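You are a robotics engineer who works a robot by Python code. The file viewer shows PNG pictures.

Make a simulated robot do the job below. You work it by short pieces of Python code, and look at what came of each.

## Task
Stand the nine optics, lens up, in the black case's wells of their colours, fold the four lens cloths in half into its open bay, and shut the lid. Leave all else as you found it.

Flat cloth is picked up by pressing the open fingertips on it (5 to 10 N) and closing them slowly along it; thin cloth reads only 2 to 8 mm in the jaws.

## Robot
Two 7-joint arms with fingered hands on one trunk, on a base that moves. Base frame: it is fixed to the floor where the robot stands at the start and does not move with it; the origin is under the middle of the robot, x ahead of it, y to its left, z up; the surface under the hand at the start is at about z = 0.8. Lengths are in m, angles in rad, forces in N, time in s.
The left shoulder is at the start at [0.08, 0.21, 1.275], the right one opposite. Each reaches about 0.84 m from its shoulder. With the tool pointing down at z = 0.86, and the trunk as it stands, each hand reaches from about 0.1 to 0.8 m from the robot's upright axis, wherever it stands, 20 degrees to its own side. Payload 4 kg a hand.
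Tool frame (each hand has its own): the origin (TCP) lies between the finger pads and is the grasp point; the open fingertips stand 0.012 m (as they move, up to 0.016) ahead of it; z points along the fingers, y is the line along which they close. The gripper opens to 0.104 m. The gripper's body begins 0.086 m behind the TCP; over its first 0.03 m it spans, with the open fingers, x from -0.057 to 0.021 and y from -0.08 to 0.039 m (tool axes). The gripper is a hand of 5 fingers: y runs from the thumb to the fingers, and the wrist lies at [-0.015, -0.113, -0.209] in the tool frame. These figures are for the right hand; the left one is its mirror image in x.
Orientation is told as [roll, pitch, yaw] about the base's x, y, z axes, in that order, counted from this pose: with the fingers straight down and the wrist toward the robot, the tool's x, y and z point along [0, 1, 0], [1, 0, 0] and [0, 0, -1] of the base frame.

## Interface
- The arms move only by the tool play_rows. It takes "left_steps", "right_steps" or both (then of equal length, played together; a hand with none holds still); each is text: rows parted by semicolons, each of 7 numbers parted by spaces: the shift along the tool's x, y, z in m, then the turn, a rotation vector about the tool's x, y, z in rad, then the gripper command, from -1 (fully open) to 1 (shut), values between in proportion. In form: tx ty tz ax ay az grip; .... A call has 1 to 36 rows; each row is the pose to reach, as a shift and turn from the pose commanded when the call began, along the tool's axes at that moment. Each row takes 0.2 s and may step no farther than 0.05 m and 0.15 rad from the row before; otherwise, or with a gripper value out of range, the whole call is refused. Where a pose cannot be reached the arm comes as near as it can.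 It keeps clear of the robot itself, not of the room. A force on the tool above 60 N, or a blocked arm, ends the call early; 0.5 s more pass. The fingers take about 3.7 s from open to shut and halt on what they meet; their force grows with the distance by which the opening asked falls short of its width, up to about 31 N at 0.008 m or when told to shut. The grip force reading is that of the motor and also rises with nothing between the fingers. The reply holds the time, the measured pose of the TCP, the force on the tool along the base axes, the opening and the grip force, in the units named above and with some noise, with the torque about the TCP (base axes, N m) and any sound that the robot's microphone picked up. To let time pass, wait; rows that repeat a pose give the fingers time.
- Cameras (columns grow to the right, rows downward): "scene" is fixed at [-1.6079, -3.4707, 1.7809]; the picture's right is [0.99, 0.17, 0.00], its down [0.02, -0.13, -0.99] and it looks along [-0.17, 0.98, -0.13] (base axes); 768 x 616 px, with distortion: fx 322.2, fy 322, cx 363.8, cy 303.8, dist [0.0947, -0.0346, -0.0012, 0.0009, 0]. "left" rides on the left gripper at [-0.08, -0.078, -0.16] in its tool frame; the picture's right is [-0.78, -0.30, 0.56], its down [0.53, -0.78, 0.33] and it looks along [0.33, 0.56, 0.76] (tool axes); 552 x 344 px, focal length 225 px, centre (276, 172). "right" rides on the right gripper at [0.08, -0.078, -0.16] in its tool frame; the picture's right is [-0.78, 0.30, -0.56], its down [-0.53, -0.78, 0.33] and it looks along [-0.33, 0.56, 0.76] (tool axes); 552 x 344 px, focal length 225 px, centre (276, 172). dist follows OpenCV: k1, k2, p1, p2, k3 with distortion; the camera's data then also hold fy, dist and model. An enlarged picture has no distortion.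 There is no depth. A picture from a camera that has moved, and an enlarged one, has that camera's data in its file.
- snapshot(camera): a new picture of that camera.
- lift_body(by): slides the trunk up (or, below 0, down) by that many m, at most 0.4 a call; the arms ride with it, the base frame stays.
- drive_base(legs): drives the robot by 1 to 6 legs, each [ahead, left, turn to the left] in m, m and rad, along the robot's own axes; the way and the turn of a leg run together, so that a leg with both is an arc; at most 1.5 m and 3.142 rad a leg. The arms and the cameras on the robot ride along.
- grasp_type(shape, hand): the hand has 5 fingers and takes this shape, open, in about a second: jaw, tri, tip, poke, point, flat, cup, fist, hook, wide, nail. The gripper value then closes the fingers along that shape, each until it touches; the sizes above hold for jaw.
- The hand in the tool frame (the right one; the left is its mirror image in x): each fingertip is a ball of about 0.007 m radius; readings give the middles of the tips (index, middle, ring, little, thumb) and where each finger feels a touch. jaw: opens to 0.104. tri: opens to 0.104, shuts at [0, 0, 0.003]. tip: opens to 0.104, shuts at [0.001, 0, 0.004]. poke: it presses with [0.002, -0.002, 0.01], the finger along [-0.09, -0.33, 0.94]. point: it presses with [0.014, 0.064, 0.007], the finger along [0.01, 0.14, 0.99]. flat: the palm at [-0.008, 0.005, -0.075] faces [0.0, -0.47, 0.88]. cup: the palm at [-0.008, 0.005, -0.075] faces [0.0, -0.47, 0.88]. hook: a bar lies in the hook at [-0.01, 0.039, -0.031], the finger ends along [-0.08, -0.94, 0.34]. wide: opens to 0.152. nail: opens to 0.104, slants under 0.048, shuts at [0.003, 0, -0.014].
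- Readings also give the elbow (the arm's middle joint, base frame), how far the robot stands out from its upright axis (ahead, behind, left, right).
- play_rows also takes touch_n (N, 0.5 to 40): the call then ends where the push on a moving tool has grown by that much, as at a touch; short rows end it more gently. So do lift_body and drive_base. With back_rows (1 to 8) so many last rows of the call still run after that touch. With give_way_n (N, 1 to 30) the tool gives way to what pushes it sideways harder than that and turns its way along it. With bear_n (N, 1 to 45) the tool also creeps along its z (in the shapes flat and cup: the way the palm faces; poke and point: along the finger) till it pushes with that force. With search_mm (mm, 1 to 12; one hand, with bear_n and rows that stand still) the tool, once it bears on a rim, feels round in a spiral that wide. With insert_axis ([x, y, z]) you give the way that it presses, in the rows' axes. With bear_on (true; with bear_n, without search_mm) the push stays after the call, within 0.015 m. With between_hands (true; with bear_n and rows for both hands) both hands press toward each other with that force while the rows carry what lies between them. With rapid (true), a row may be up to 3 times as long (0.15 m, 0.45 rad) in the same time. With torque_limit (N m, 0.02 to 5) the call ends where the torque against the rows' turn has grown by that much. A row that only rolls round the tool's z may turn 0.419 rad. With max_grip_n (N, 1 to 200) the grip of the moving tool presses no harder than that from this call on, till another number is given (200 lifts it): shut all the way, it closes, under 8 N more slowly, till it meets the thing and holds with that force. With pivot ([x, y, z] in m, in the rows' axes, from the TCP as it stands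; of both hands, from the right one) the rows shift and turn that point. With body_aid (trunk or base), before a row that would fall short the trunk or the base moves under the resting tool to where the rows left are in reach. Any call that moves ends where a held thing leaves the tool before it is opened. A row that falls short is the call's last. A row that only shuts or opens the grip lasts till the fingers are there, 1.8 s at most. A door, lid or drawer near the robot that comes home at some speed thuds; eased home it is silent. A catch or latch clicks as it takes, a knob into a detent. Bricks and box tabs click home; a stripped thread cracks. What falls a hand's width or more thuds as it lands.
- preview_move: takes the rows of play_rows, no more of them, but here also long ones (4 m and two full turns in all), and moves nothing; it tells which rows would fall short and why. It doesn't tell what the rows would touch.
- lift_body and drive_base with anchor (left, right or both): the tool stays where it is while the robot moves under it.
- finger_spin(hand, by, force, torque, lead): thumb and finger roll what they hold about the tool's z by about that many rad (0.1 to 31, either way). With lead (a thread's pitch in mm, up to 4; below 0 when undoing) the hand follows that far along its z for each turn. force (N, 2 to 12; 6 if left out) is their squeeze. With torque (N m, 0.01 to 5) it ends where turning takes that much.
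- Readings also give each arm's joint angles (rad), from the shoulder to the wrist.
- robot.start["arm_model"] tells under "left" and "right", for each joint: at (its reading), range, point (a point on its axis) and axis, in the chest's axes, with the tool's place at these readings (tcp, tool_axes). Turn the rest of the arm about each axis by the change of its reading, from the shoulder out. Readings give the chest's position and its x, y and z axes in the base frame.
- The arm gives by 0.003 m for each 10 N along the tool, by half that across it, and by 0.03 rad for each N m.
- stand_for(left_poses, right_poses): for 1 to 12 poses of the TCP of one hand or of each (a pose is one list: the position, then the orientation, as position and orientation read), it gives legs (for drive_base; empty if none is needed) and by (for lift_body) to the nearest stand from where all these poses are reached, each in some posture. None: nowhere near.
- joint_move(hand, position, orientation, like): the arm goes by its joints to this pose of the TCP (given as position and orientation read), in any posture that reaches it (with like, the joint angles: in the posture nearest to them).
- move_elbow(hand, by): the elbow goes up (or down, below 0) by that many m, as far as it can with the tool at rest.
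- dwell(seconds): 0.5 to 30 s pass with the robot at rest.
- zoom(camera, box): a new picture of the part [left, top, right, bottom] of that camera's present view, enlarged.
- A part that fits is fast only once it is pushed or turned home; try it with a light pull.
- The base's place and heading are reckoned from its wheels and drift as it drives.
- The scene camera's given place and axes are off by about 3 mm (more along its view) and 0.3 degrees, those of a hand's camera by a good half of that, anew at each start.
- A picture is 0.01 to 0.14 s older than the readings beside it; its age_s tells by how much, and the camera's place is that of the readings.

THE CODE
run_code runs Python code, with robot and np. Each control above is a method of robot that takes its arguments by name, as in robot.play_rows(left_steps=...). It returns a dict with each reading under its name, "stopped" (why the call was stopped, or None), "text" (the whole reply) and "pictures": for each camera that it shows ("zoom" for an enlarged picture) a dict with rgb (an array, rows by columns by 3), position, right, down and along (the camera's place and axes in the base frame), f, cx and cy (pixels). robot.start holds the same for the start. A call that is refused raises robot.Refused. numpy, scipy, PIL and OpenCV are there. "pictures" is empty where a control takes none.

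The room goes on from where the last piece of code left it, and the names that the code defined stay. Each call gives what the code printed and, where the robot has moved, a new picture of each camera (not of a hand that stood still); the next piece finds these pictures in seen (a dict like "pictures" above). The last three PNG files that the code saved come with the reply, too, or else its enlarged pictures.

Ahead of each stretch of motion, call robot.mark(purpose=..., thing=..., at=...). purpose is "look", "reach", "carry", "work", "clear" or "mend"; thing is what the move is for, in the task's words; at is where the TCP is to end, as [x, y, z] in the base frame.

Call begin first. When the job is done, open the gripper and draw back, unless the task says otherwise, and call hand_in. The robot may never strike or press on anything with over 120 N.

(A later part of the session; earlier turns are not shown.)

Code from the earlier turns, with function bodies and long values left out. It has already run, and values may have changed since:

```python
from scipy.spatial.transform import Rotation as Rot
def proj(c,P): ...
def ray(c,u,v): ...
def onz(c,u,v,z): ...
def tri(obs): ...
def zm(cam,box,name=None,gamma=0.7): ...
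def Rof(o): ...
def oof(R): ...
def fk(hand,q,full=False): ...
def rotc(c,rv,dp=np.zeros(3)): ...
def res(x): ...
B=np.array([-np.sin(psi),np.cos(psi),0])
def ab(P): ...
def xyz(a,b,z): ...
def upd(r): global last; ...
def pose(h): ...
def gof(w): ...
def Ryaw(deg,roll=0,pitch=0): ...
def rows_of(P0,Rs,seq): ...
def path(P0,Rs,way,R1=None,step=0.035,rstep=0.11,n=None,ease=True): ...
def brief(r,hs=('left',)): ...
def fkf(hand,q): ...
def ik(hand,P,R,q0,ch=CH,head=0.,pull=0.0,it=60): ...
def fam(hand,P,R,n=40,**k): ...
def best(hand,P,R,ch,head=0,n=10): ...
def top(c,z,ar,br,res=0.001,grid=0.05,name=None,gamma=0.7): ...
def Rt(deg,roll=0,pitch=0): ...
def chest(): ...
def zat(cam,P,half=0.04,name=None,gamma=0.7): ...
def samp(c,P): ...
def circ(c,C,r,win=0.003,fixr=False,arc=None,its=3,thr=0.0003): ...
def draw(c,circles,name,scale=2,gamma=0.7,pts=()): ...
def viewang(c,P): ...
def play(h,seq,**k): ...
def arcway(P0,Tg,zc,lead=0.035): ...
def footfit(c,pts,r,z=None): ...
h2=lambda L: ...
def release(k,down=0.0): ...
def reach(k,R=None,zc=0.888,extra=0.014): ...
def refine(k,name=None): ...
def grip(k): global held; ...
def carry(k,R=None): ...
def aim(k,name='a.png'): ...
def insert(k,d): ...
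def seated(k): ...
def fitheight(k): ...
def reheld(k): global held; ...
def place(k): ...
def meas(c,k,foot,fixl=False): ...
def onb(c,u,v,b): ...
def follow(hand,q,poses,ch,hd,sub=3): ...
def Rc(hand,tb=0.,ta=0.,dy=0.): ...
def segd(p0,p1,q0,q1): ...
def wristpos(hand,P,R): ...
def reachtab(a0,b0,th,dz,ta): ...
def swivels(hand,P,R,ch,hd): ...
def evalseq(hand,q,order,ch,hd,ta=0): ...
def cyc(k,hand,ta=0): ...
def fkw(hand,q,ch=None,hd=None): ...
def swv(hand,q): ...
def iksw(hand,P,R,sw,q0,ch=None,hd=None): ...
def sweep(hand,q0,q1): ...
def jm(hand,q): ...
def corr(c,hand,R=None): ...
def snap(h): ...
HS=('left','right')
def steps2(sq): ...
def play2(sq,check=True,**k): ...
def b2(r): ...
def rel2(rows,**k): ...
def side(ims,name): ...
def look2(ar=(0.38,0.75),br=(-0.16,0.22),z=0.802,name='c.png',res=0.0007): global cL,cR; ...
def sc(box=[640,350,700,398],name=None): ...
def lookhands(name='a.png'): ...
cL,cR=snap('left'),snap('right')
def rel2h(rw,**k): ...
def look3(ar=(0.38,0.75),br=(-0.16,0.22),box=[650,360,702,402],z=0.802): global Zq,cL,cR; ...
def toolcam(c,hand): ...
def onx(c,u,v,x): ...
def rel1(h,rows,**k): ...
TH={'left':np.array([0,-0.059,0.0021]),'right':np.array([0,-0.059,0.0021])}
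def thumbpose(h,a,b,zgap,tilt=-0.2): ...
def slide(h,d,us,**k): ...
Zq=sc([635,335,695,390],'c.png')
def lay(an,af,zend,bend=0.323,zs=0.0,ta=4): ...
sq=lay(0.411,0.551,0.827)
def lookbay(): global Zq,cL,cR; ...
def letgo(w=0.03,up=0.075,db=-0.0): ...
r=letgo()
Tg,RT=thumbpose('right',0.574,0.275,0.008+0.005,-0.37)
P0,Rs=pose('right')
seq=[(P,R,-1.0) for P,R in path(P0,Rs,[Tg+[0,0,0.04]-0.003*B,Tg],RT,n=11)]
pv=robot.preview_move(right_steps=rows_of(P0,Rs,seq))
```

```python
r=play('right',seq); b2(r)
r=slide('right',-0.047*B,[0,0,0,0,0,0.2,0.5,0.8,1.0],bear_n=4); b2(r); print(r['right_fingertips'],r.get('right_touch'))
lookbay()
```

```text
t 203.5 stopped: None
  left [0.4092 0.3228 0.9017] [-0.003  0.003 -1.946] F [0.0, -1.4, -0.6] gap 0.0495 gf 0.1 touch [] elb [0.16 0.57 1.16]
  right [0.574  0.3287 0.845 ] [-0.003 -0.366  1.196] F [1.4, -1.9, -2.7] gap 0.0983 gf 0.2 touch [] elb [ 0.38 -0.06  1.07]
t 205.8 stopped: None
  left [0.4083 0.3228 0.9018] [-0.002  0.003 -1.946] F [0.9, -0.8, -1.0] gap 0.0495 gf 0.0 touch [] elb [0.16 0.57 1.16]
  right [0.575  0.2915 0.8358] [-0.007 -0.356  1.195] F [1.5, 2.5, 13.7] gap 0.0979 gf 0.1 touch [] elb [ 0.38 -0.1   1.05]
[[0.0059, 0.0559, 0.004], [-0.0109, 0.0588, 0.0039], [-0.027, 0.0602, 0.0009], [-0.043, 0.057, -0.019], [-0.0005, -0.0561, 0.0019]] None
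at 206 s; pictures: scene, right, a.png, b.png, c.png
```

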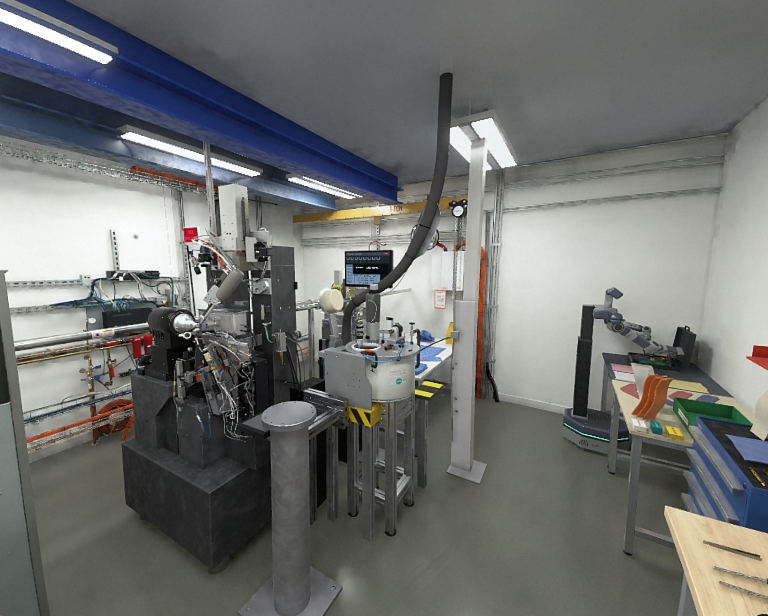

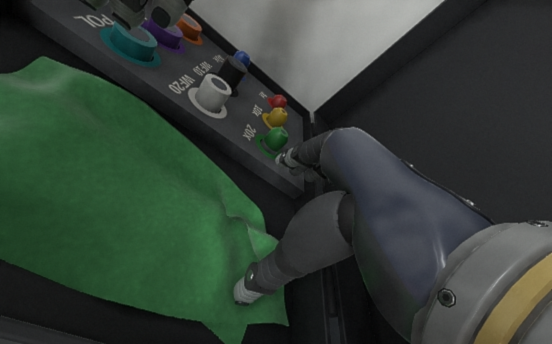

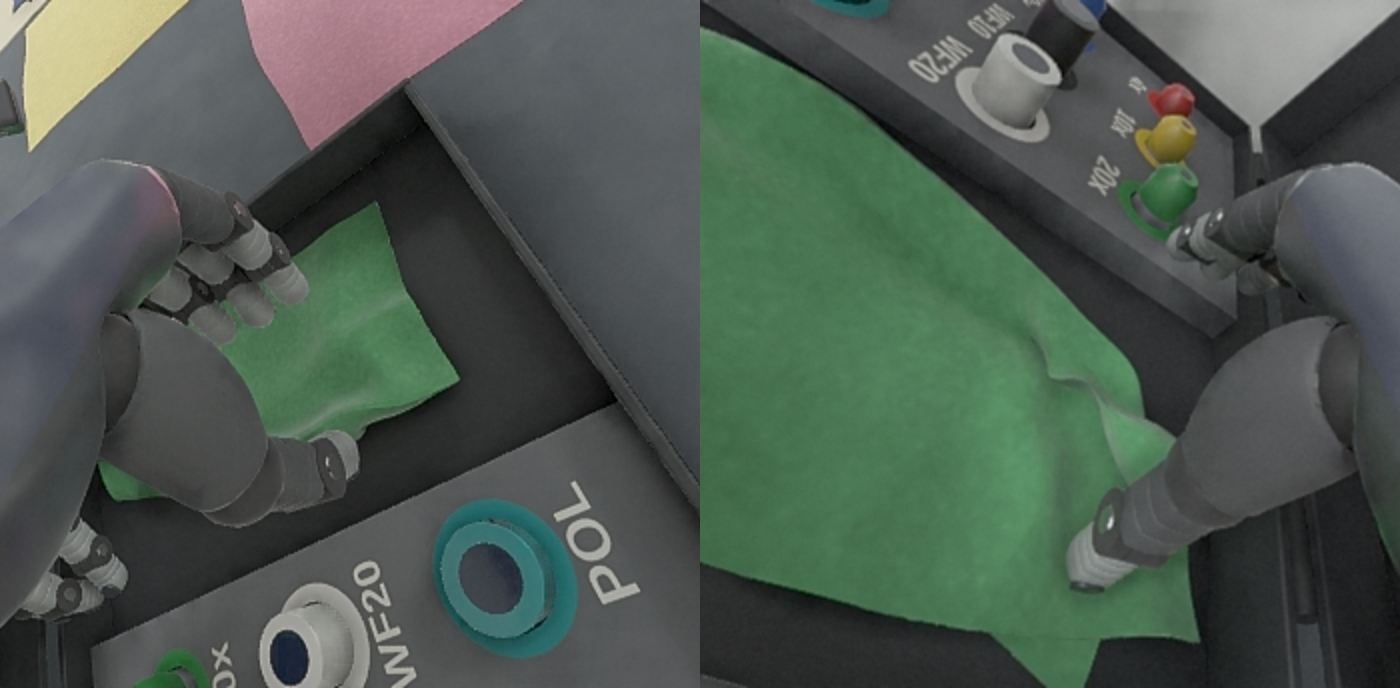

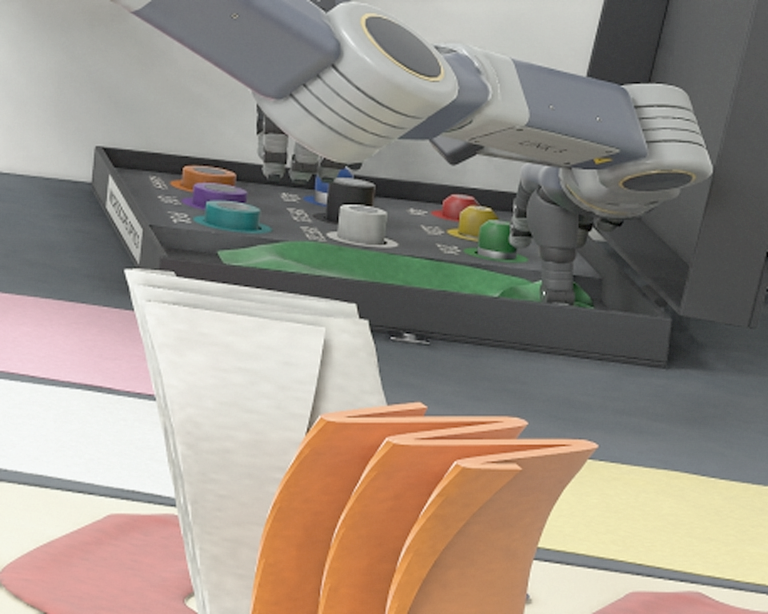

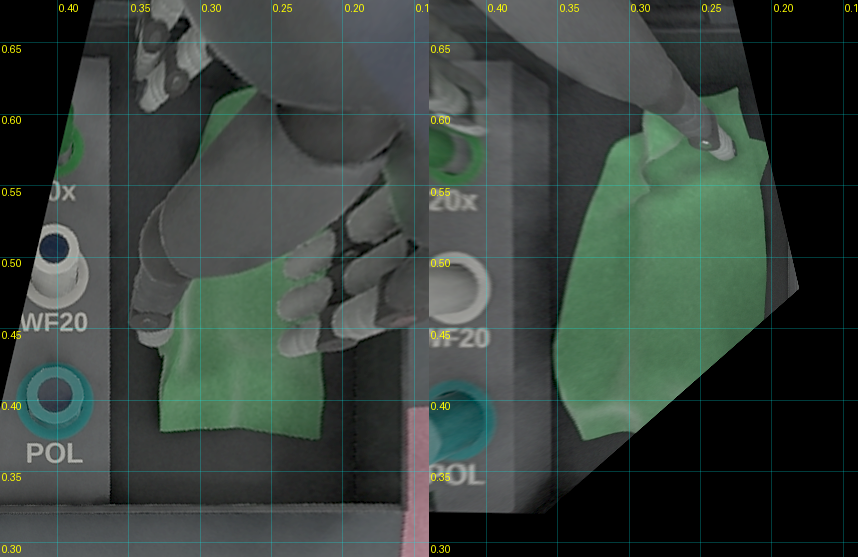

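```python
robot.mark(purpose="mend",thing="green lens cloth",at=list(xyz(0.59,0.285,0.875)))
P0,Rs=pose('right')
seq=[(P,R,-1.0 if i<2 else gof(0.055)) for i,(P,R) in enumerate(path(P0,Rs,[P0+[0,0,0.025],xyz(0.578,0.285,0.885)],Rc('right',ta=4),n=9))]
r=play('right',seq); b2(r)
draw(zm('right',[130,190,300,340],),[],'a.png',gamma=0.55)
Zq=sc([645,352,677,377],'b.png'); cL,cR=snap('left'),snap('right')
side([top(c,0.812,(0.33,0.66),(0.16,0.40),res=0.0005,gamma=0.55) for c in(cL,cR)],'c.png')
```

```text
t 208.5 stopped: None
  left [0.4092 0.3228 0.9017] [-0.003  0.003 -1.946] F [2.7, -1.6, -1.0] gap 0.0495 gf 0.0 touch [] elb [0.16 0.57 1.16]
  right [0.5771 0.2812 0.8767] [-0.063 -0.012  1.197] F [0.9, 0.0, -2.8] gap 0.0538 gf 0.0 touch [] elb [ 0.41 -0.09  1.12]
at 209 s; pictures: scene, right, a.png, b.png, c.png
```

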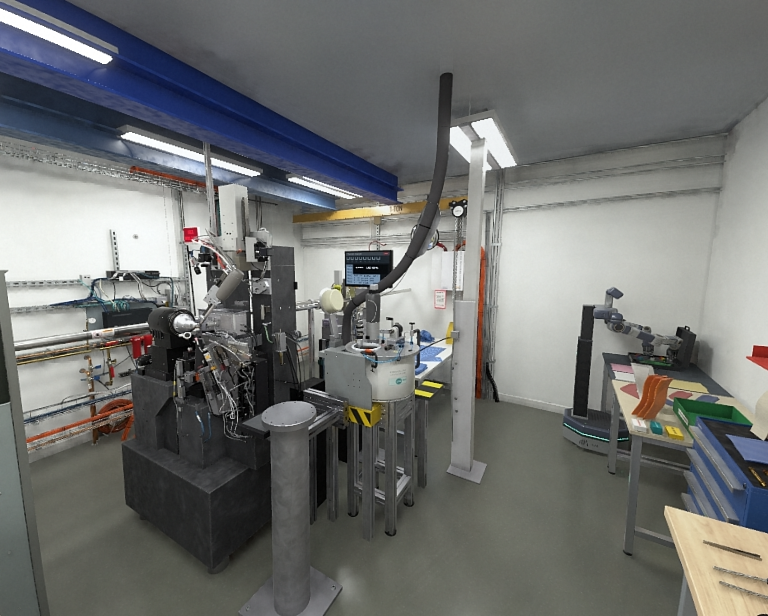

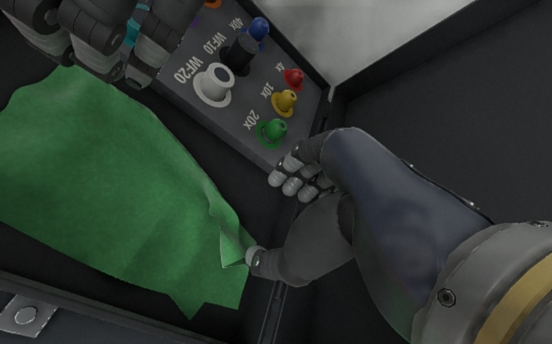

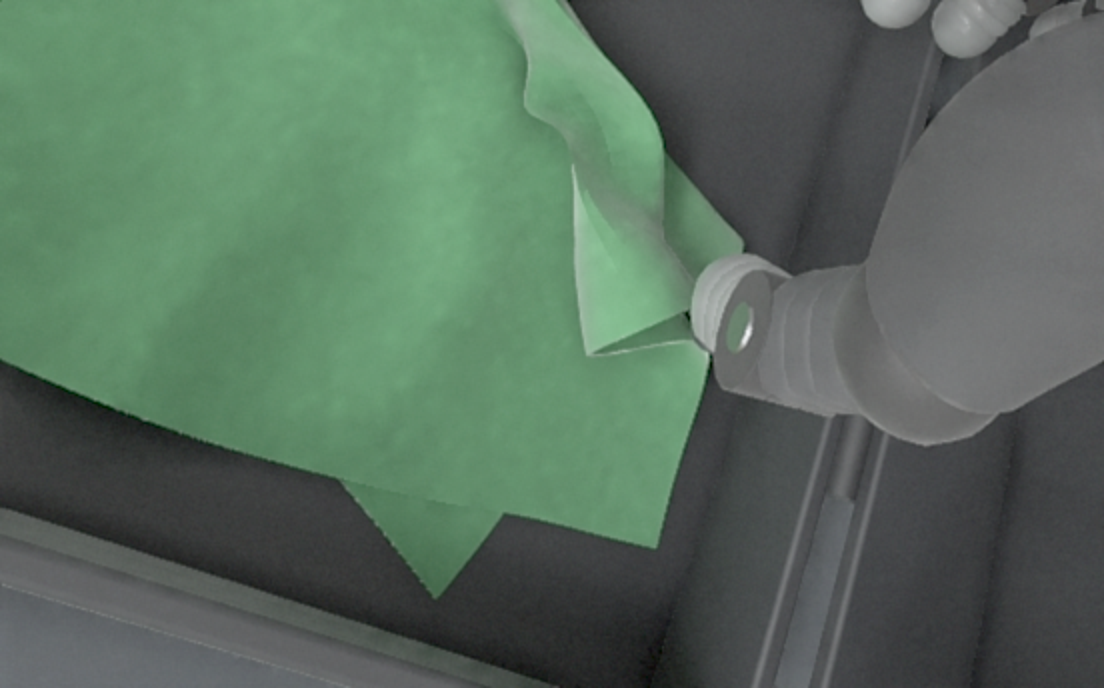

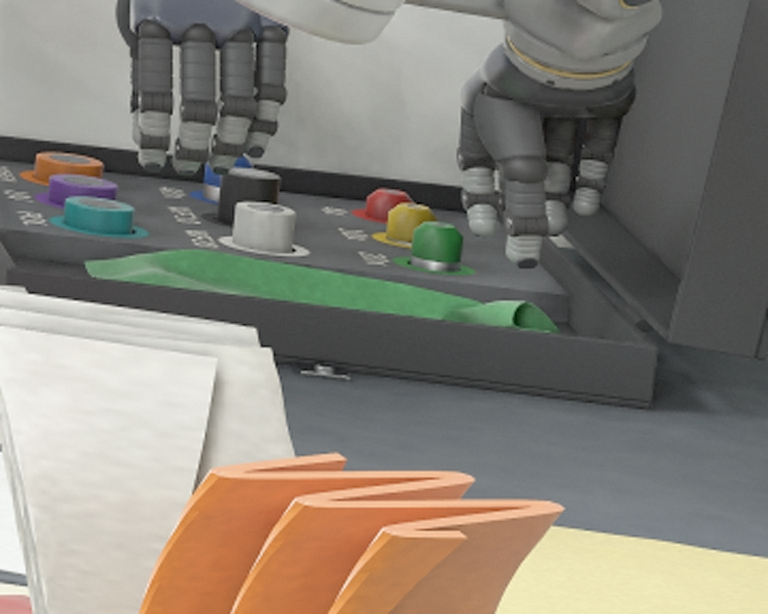

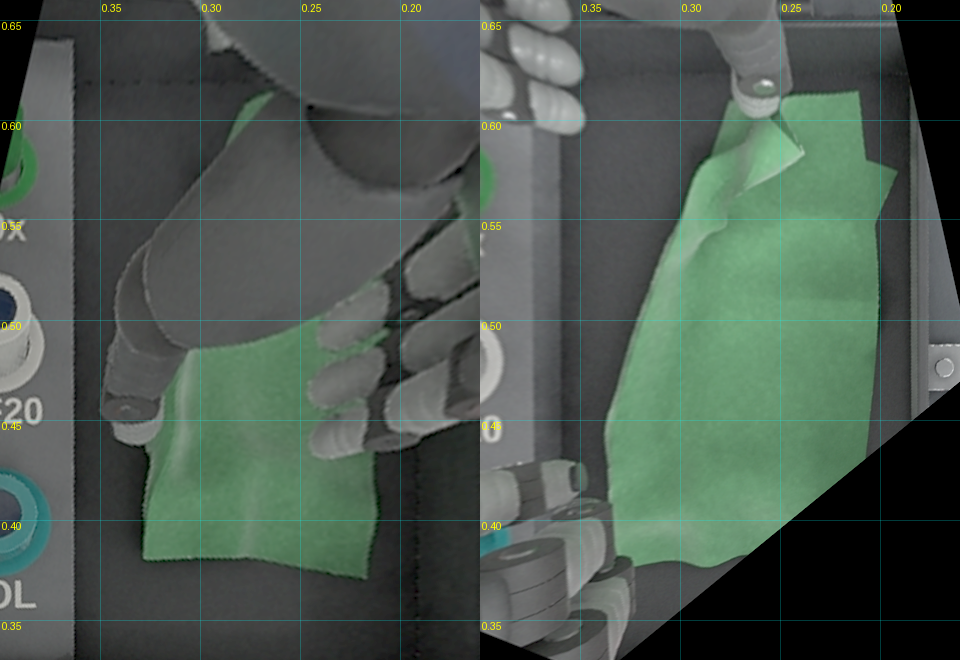

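```python
Zt=corr(zm('right',[130,190,300,340]),'right')
for z in(0.815,0.82,0.825,0.83,0.835):
    P=onz(Zt,294,177.5,z); print(ab(P),proj(Zq,P)[0])
Gt=onz(Zt,294,177.5,0.825)
print(proj(Zq,xyz(0.5702,0.4033,0.8265+0.026))[0])
def thumbpose(h,a,b,zgap,tilt=-0.2,ta=0,dy=0):
    R=Rc(h,ta=ta,dy=dy)@Rot.from_rotvec([tilt,0,0]).as_matrix(); return xyz(a,b,0.809+zgap)-R@TH[h],R
for a,b in((0.572,0.219),(0.594,0.308)):
    P,R=thumbpose('right',a,b,0.0125,-0.45,ta=6)
    print([np.round(ab(P+R@t),3) for t in np.array([[0.006,0.059,0.003],[-0.011,0.059,0.004],[-0.058,0.06,-0.03],[0,-0.064,-0.016],[0,-0.06,-0.045],[-0.015,-0.113,-0.209]])])
```

```text
[0.5818 0.2377 0.815 ] [511.4896 351.1301]
[0.5796 0.2368 0.82  ] [508.0296 343.0904]
[0.5774 0.236  0.825 ] [504.5693 335.0498]
[0.5752 0.2351 0.83  ] [501.1085 327.0081]
[0.573  0.2343 0.835 ] [497.6473 318.9655]
[434.545  224.8141]
[array([0.561, 0.326, 0.871]), array([0.578, 0.326, 0.872]), array([0.621, 0.312, 0.908]), array([0.571, 0.207, 0.836]), array([0.568, 0.198, 0.863]), array([0.57 , 0.079, 0.989])]
[array([0.583, 0.415, 0.871]), array([0.6  , 0.415, 0.872]), array([0.643, 0.401, 0.908]), array([0.593, 0.296, 0.836]), array([0.59 , 0.287, 0.863]), array([0.592, 0.168, 0.989])]
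at 209 s; pictures: 429_zoom.png
```

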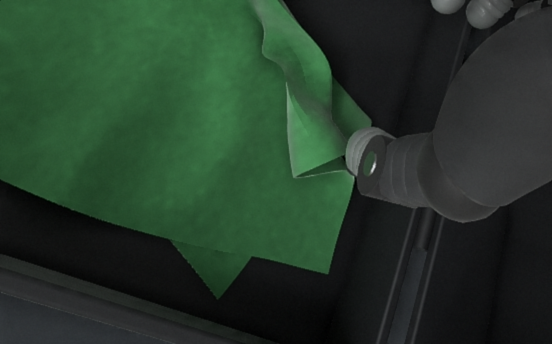

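```python
tp=lambda a,b,zg:thumbpose('right',a,b,zg,-0.44,ta=6)
T0,RT=tp(0.573,0.219,0.0115)
robot.mark(purpose="mend",thing="green lens cloth",at=list(tp(0.594,0.305,0.013)[0]))
P0,Rs=pose('right')
seq=[(P,R,-1.0) for P,R in path(P0,Rs,[T0+[0,0,0.035],T0+[0,0,0.02]],RT,n=8)]+[(T0+[0,0,0.008],RT,-1.0),(T0,RT,-1.0),(T0,RT,-1.0)]
seq+=[(tp(a,b,zg)[0],RT,-1.0) for a,b,zg in[(0.575,0.229,0.0115),(0.579,0.243,0.0125),(0.583,0.258,0.015),(0.587,0.273,0.017),(0.591,0.288,0.016),(0.594,0.302,0.014),(0.596,0.31,0.014)]]
pv=robot.preview_move(right_steps=rows_of(P0,Rs,seq))['text']; print(pv[:60])
r=play('right',seq); b2(r); print(r.get('right_touch'))
def lookfar():
    global Zq,cL,cR
    draw(zm('right',[100,170,330,344],),[],'a.png',gamma=0.55)
    Zq=sc([645,352,677,377],'b.png'); cL,cR=snap('left'),snap('right')
    side([top(c,0.812,(0.33,0.66),(0.16,0.40),res=0.0005,gamma=0.55) for c in(cL,cR)],'c.png')
lookfar()
```

```text
every row is in reach
right fingertips at the last pose, as 
t 212.5 stopped: None
  left [0.4091 0.3231 0.9016] [-0.003  0.003 -1.946] F [2.0, -0.8, -1.0] gap 0.0495 gf 0.0 touch [] elb [0.16 0.57 1.16]
  right [0.5935 0.3628 0.8494] [-0.113 -0.438  1.239] F [1.3, -1.1, -0.8] gap 0.0983 gf 0.1 touch [] elb [ 0.37 -0.01  1.09]
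None
at 212 s; pictures: scene, right, a.png, b.png, c.png
```

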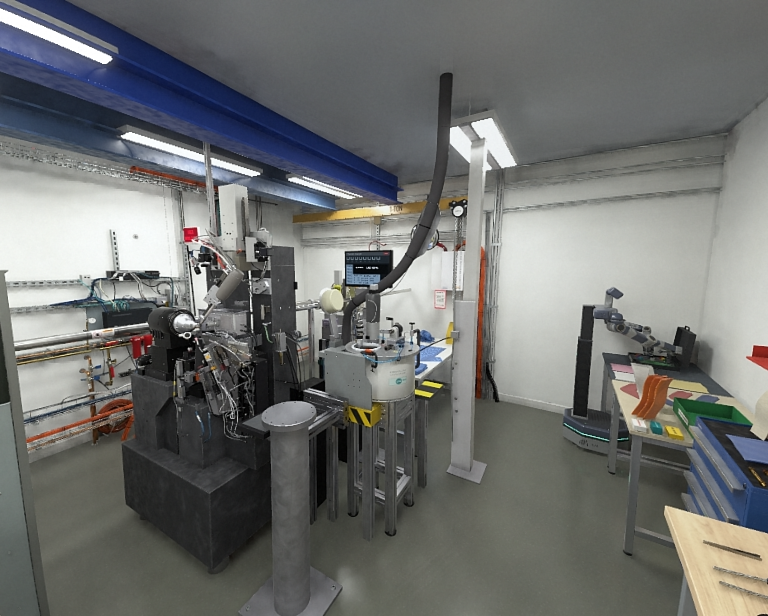

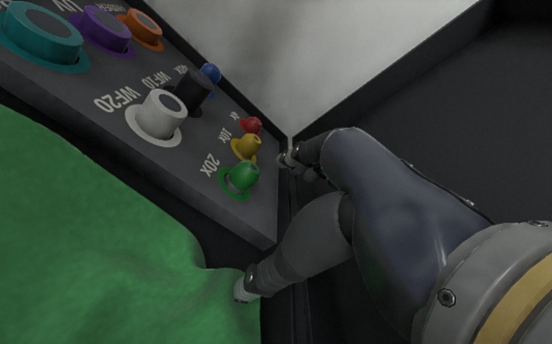

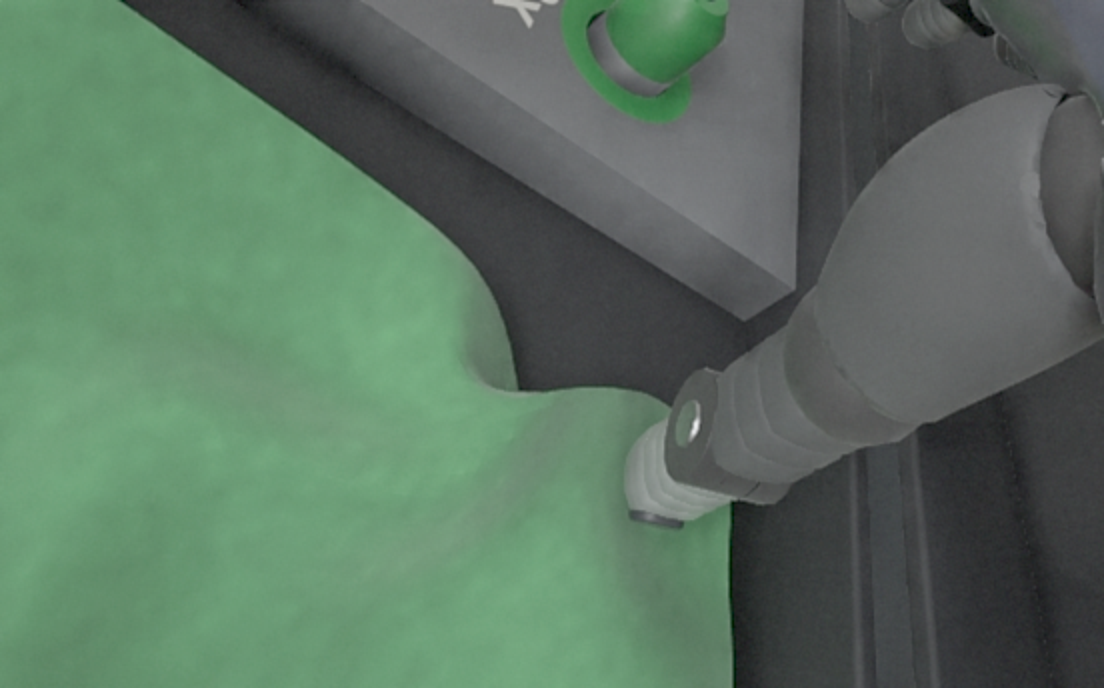

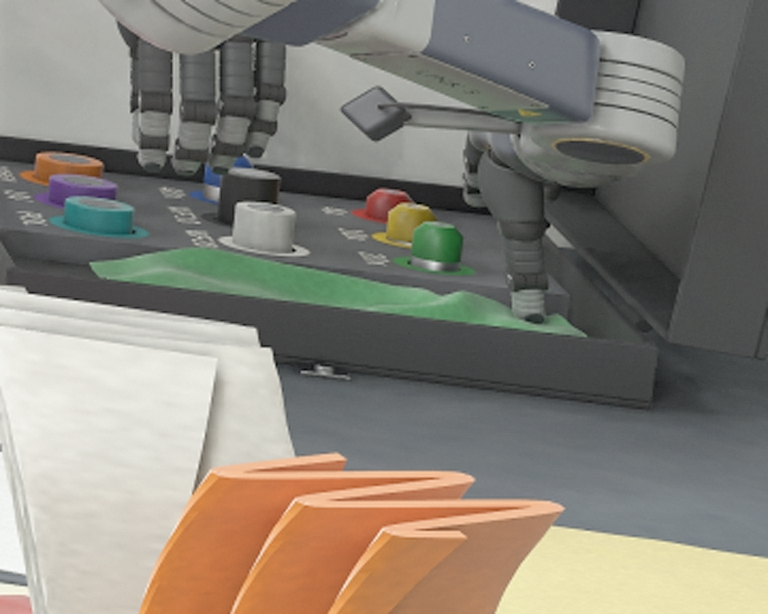

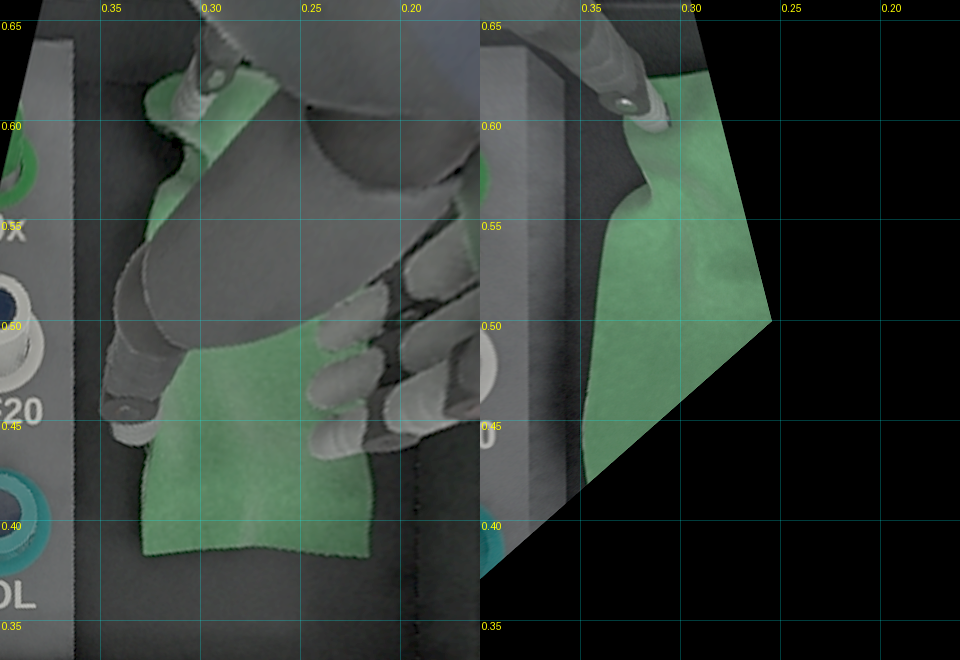

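```python
robot.mark(purpose="reach",thing="yellow lens cloth",at=list(xyz(0.56,-0.247,0.82)))
sq={}
P0,Rs=pose('right'); sq['right']=[(P,R,-1.0) for P,R in path(P0,Rs,[P0+[0,0,0.03],xyz(0.575,0.31,0.915),xyz(0.57,0.25,0.93)],Rc('right',ta=5)@Rot.from_rotvec([-0.15,0,0]).as_matrix(),n=7)]
P0,Rs=pose('left'); sq['left']=[(P,R,-1.0) for P,R in path(P0,Rs,[xyz(0.395,0.25,0.93)],Rc('left')@Rot.from_rotvec([-0.11,0,0]).as_matrix(),n=7)]
r=play2(sq); b2(r)
def lookbay():
    global cL,cR,Zq
    Zq=sc([622,340,687,392],'b.png'); cL,cR=snap('left'),snap('right')
    side([top(c,0.812,(0.31,0.66),(0.16,0.42),res=0.0005,gamma=0.55) for c in(cL,cR)],'c.png')
lookbay()
```

```text
t 214.3 stopped: None
  left [0.3948 0.2498 0.9297] [-0.002 -0.107 -1.948] F [1.6, -1.2, -1.6] gap 0.0994 gf 0.1 touch [] elb [0.17 0.56 1.15]
  right [0.5692 0.2497 0.9305] [-0.094 -0.152  1.213] F [2.2, 0.4, -3.2] gap 0.0983 gf 0.1 touch [] elb [ 0.42 -0.16  1.12]
at 214 s; pictures: scene, right, left, b.png, c.png
```

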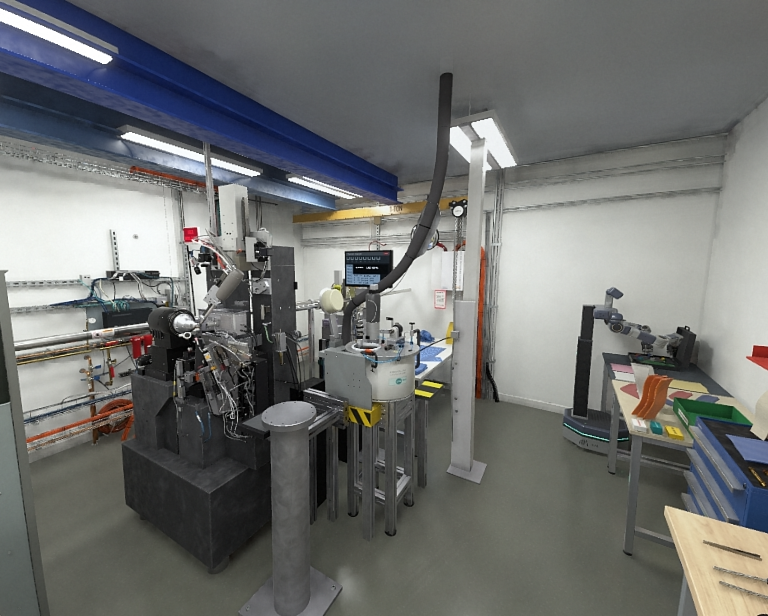

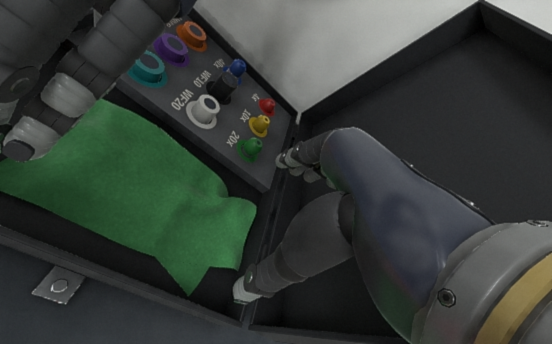

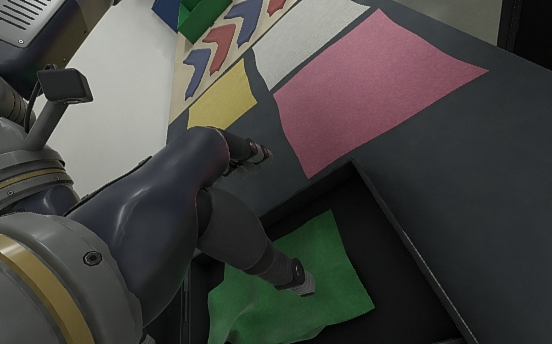

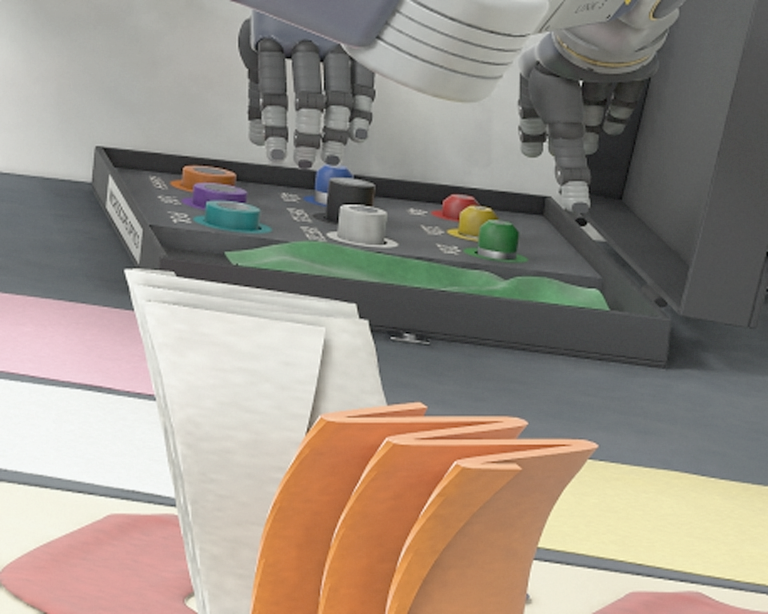

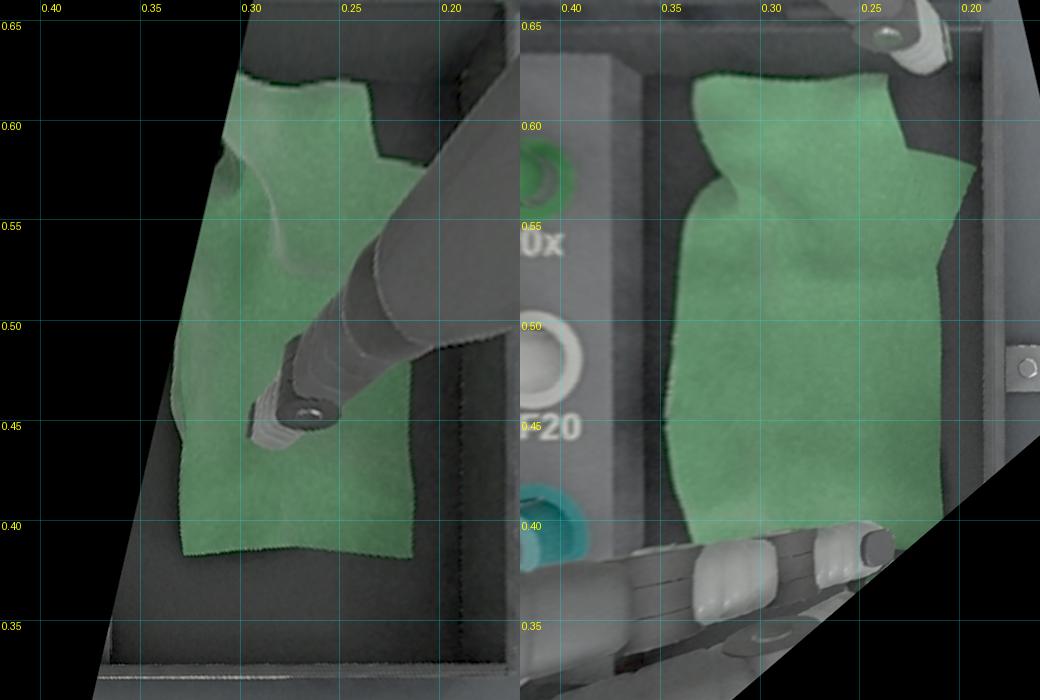

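```python
robot.mark(purpose="mend",thing="green lens cloth",at=list(xyz(0.505,0.32,0.822)))
r=upd(robot.grasp_type(shape='tri',hand='right'))
r=upd(robot.lift_body(by=-0.035)); b2(r)
sq={}
for h,(a,b,ta) in {'left':(0.413,0.321,0),'right':(0.597,0.319,7)}.items():
    P0,Rs=pose(h); Tg=xyz(a,b,0.845)
    sq[h]=[(P,R,gof(0.032)) for P,R in path(P0,Rs,[Tg+[0,0,0.04]-0.02*B,Tg],Rc(h,ta=ta),n=13)]
r=play2(sq); b2(r); print(r['right_fingertips'],r['left_fingertips'])
lookhands(); lookbay()
```

```text
t 216.2 stopped: None
  left [0.3941 0.2499 0.8958] [-0.002 -0.107 -1.948] F [1.8, -1.8, -0.5] gap 0.0994 gf 0.1 touch [] elb [0.17 0.56 1.12]
  right [0.5691 0.2498 0.8956] [-0.094 -0.15   1.213] F [1.6, 0.0, -2.3] gap 0.1037 gf 0.0 touch [] elb [ 0.42 -0.16  1.09]
t 219.3 stopped: None
  left [0.4144 0.3205 0.8442] [ 0.002  0.    -1.95 ] F [1.8, -1.4, -0.4] gap 0.0324 gf 0.0 touch [] elb [0.16 0.56 1.11]
  right [0.5978 0.3192 0.844 ] [-0.119  0.002  1.194] F [1.6, -1.5, -1.2] gap 0.0308 gf 0.0 touch [] elb [ 0.4  -0.03  1.1 ]
[[0.0083, 0.0226, 0.0038], [-0.009, 0.0219, 0.0042], [-0.0253, -0.0081, -0.0551], [-0.036, -0.0082, -0.0621], [-0.0002, -0.0242, 0.0033]] [[-0.0063, 0.0236, 0.0043], [0.0109, 0.0234, 0.004], [0.0272, 0.0242, -0.0005], [0.0426, 0.0256, -0.012], [-0.0003, -0.0231, 0.0028]]
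at 219 s; pictures: scene, right, left, a.png, b.png, c.png
```

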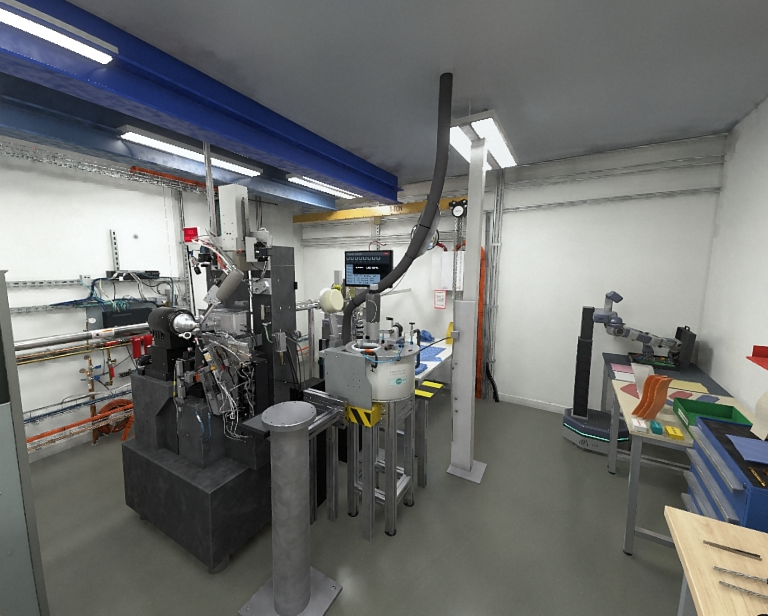

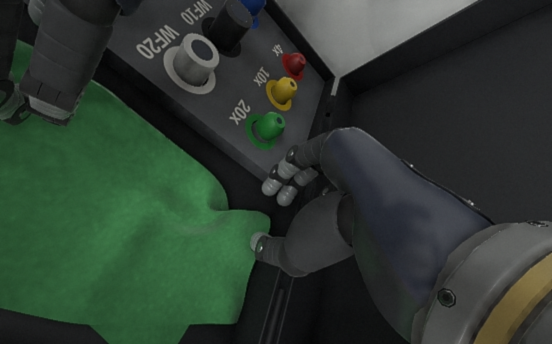

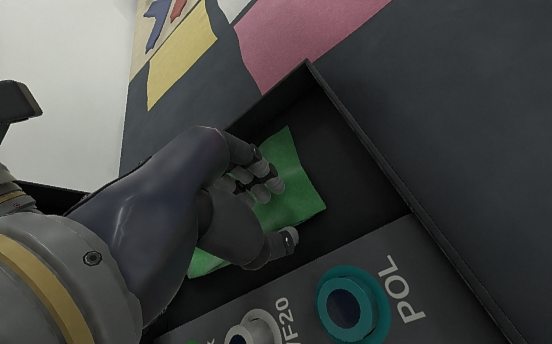

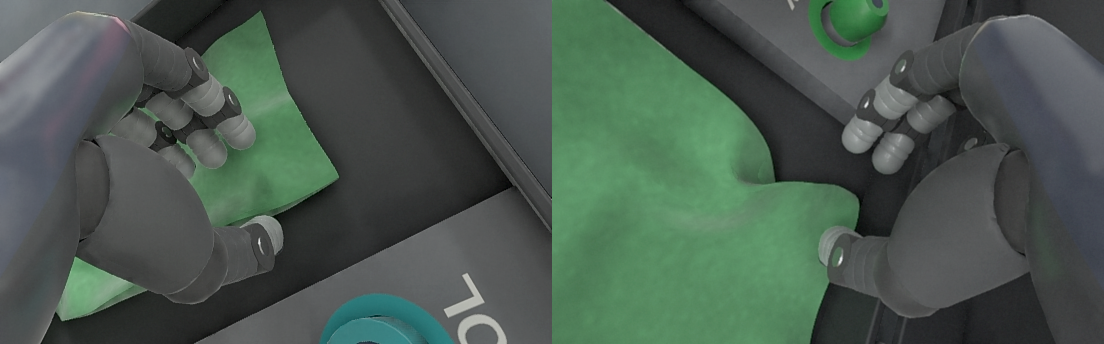

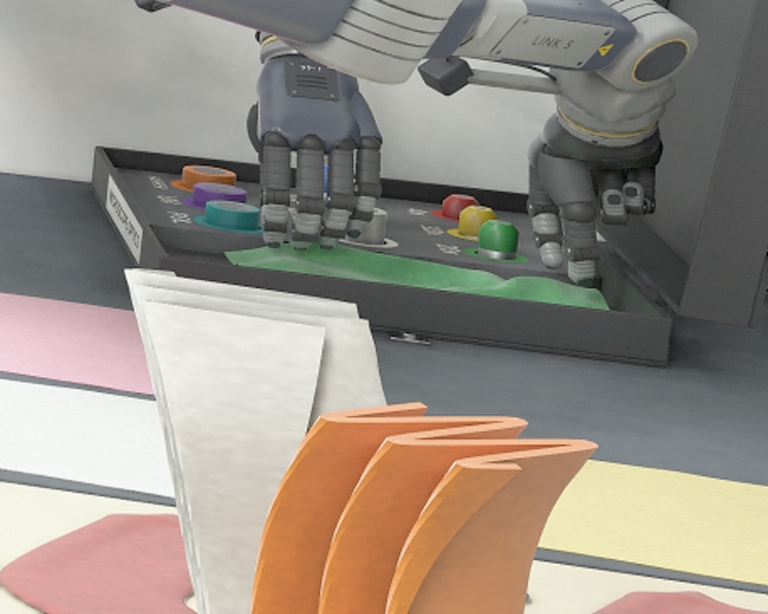

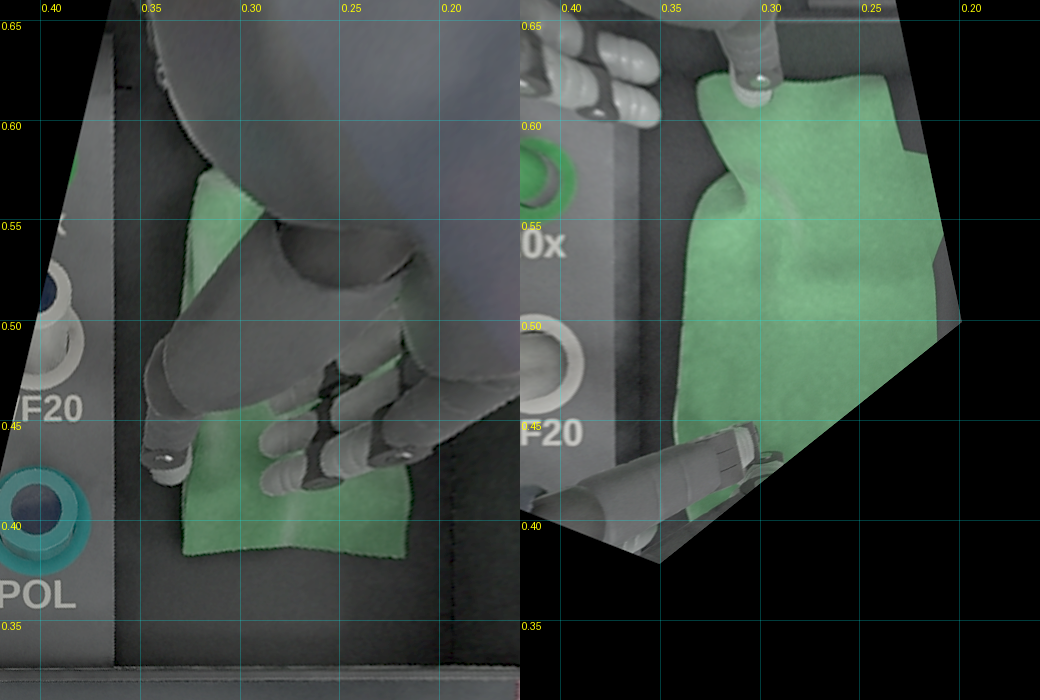

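```python
sq={}
for h,(a,b,z,ta) in {'left':(0.413,0.319,0.8215,0),'right':(0.601,0.313,0.8208,7)}.items():
    P0,Rs=pose(h); Tg=xyz(a,b,z)
    sq[h]=[(P,R,gof(0.032)) for P,R in path(P0,Rs,[Tg+[0,0,0.012],Tg],Rc(h,ta=ta),n=4)]
r=play2(sq,touch_n=8); b2(r)
r=rel2([[0,0,0,0,0,0,1.0]]*2); b2(r); print(r['right_fingertips'],r['left_fingertips'])
lookhands('a.png'); Zq=sc([640,350,682,383],'b.png')
```

```text
t 220.9 stopped: None
  left [0.4126 0.3191 0.821 ] [ 0.002  0.    -1.95 ] F [-0.3, 0.6, -0.7] gap 0.0324 gf 0.1 touch [] elb [0.16 0.56 1.1 ]
  right [0.6015 0.3127 0.8207] [-0.12   0.     1.194] F [-0.8, 1.2, -0.4] gap 0.0308 gf 0.0 touch [] elb [ 0.39 -0.02  1.09]
t 222.4 stopped: None
  left [0.4126 0.3192 0.8211] [ 0.002  0.    -1.95 ] F [0.22, 0.29, -0.21] gap 0.0 gf 0.1 touch [] elb [0.16 0.56 1.1 ]
  right [0.6014 0.313  0.8212] [-0.12   0.     1.194] F [-1.06, 1.4, 0.08] gap 0.0 gf 21.8 touch [] elb [ 0.39 -0.02  1.09]
[[0.0114, 0.0039, 0.0048], [-0.0082, 0.0049, 0.0065], [-0.0253, -0.0081, -0.0551], [-0.036, -0.0082, -0.0621], [-0.0001, -0.0094, 0.0048]] [[-0.0064, 0.006, 0.0043], [0.0109, 0.0031, 0.0053], [0.0287, 0.0029, 0.0005], [0.0431, 0.0038, -0.0116], [0.0002, -0.0089, 0.0036]]
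at 223 s; pictures: scene, right, left, a.png, b.png
```

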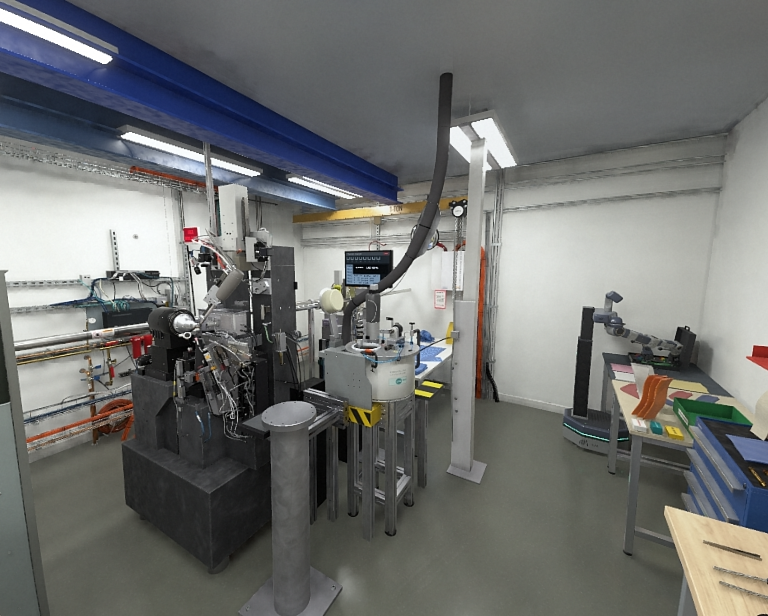

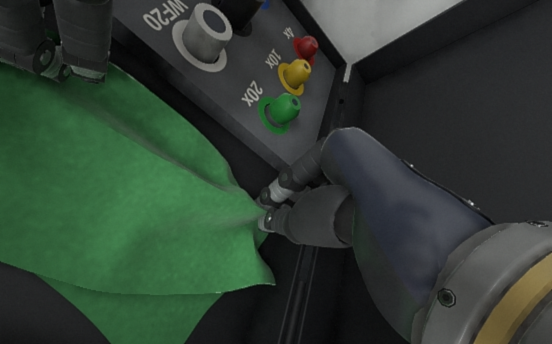

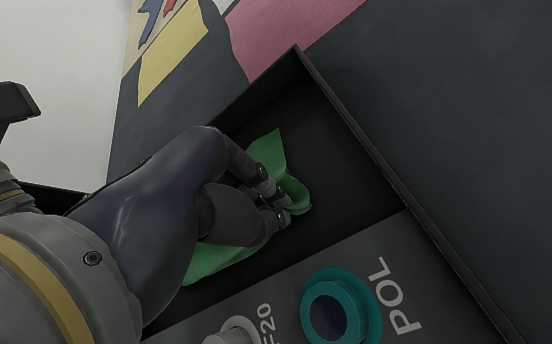

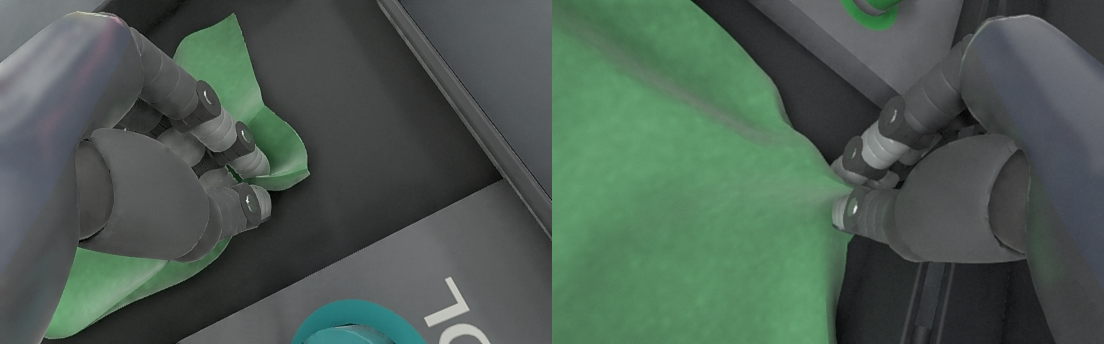

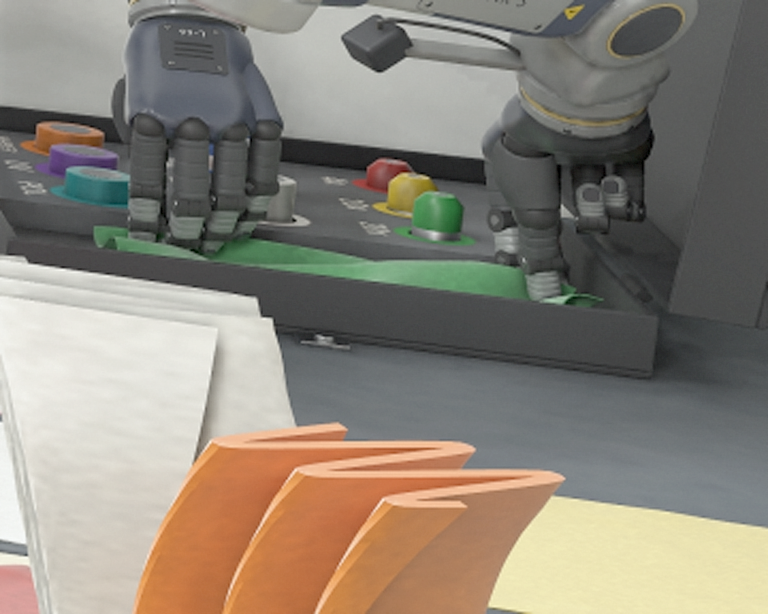

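```python
robot.mark(purpose="mend",thing="green lens cloth",at=list(xyz(0.485,0.27,0.965)))
sq={}
for h,(a,b,z,ta) in {'left':(0.405,0.305,0.862,0),'right':(0.591,0.30,0.862,7)}.items():
    P0,Rs=pose(h); Tg=xyz(a,b,z)
    sq[h]=[(P0,Rs,1.0)]*2+[(P,R,1.0) for P,R in path(P0,Rs,[Tg],Rc(h,ta=ta),n=5)]
r=play2(sq); b2(r); print(r['right_fingertips'],r['left_fingertips'])
lookhands('a.png'); Zq=sc([640,350,682,383],'b.png')
```

```text
t 225.2 stopped: None
  left [0.4057 0.3054 0.8626] [ 0.004  0.002 -1.951] F [-7.5, 5.2, 0.8] gap 0.0 gf 31.5 touch [] elb [0.16 0.56 1.12]
  right [0.5905 0.2996 0.8618] [-0.127 -0.003  1.194] F [-1.9, -1.0, -1.3] gap 0.0 gf 31.0 touch [] elb [ 0.41 -0.07  1.1 ]
[[0.0108, 0.0023, 0.0038], [-0.0072, 0.0031, 0.0053], [-0.0248, -0.0043, -0.0659], [-0.0372, -0.006, -0.0701], [-0.0019, -0.0063, 0.0043]] [[-0.0074, 0.0067, 0.005], [0.0127, 0.0019, 0.0051], [0.027, -0.0037, -0.0018], [0.0419, 0.002, -0.012], [0.0012, -0.0026, 0.0021]]
at 226 s; pictures: scene, right, left, a.png, b.png
```

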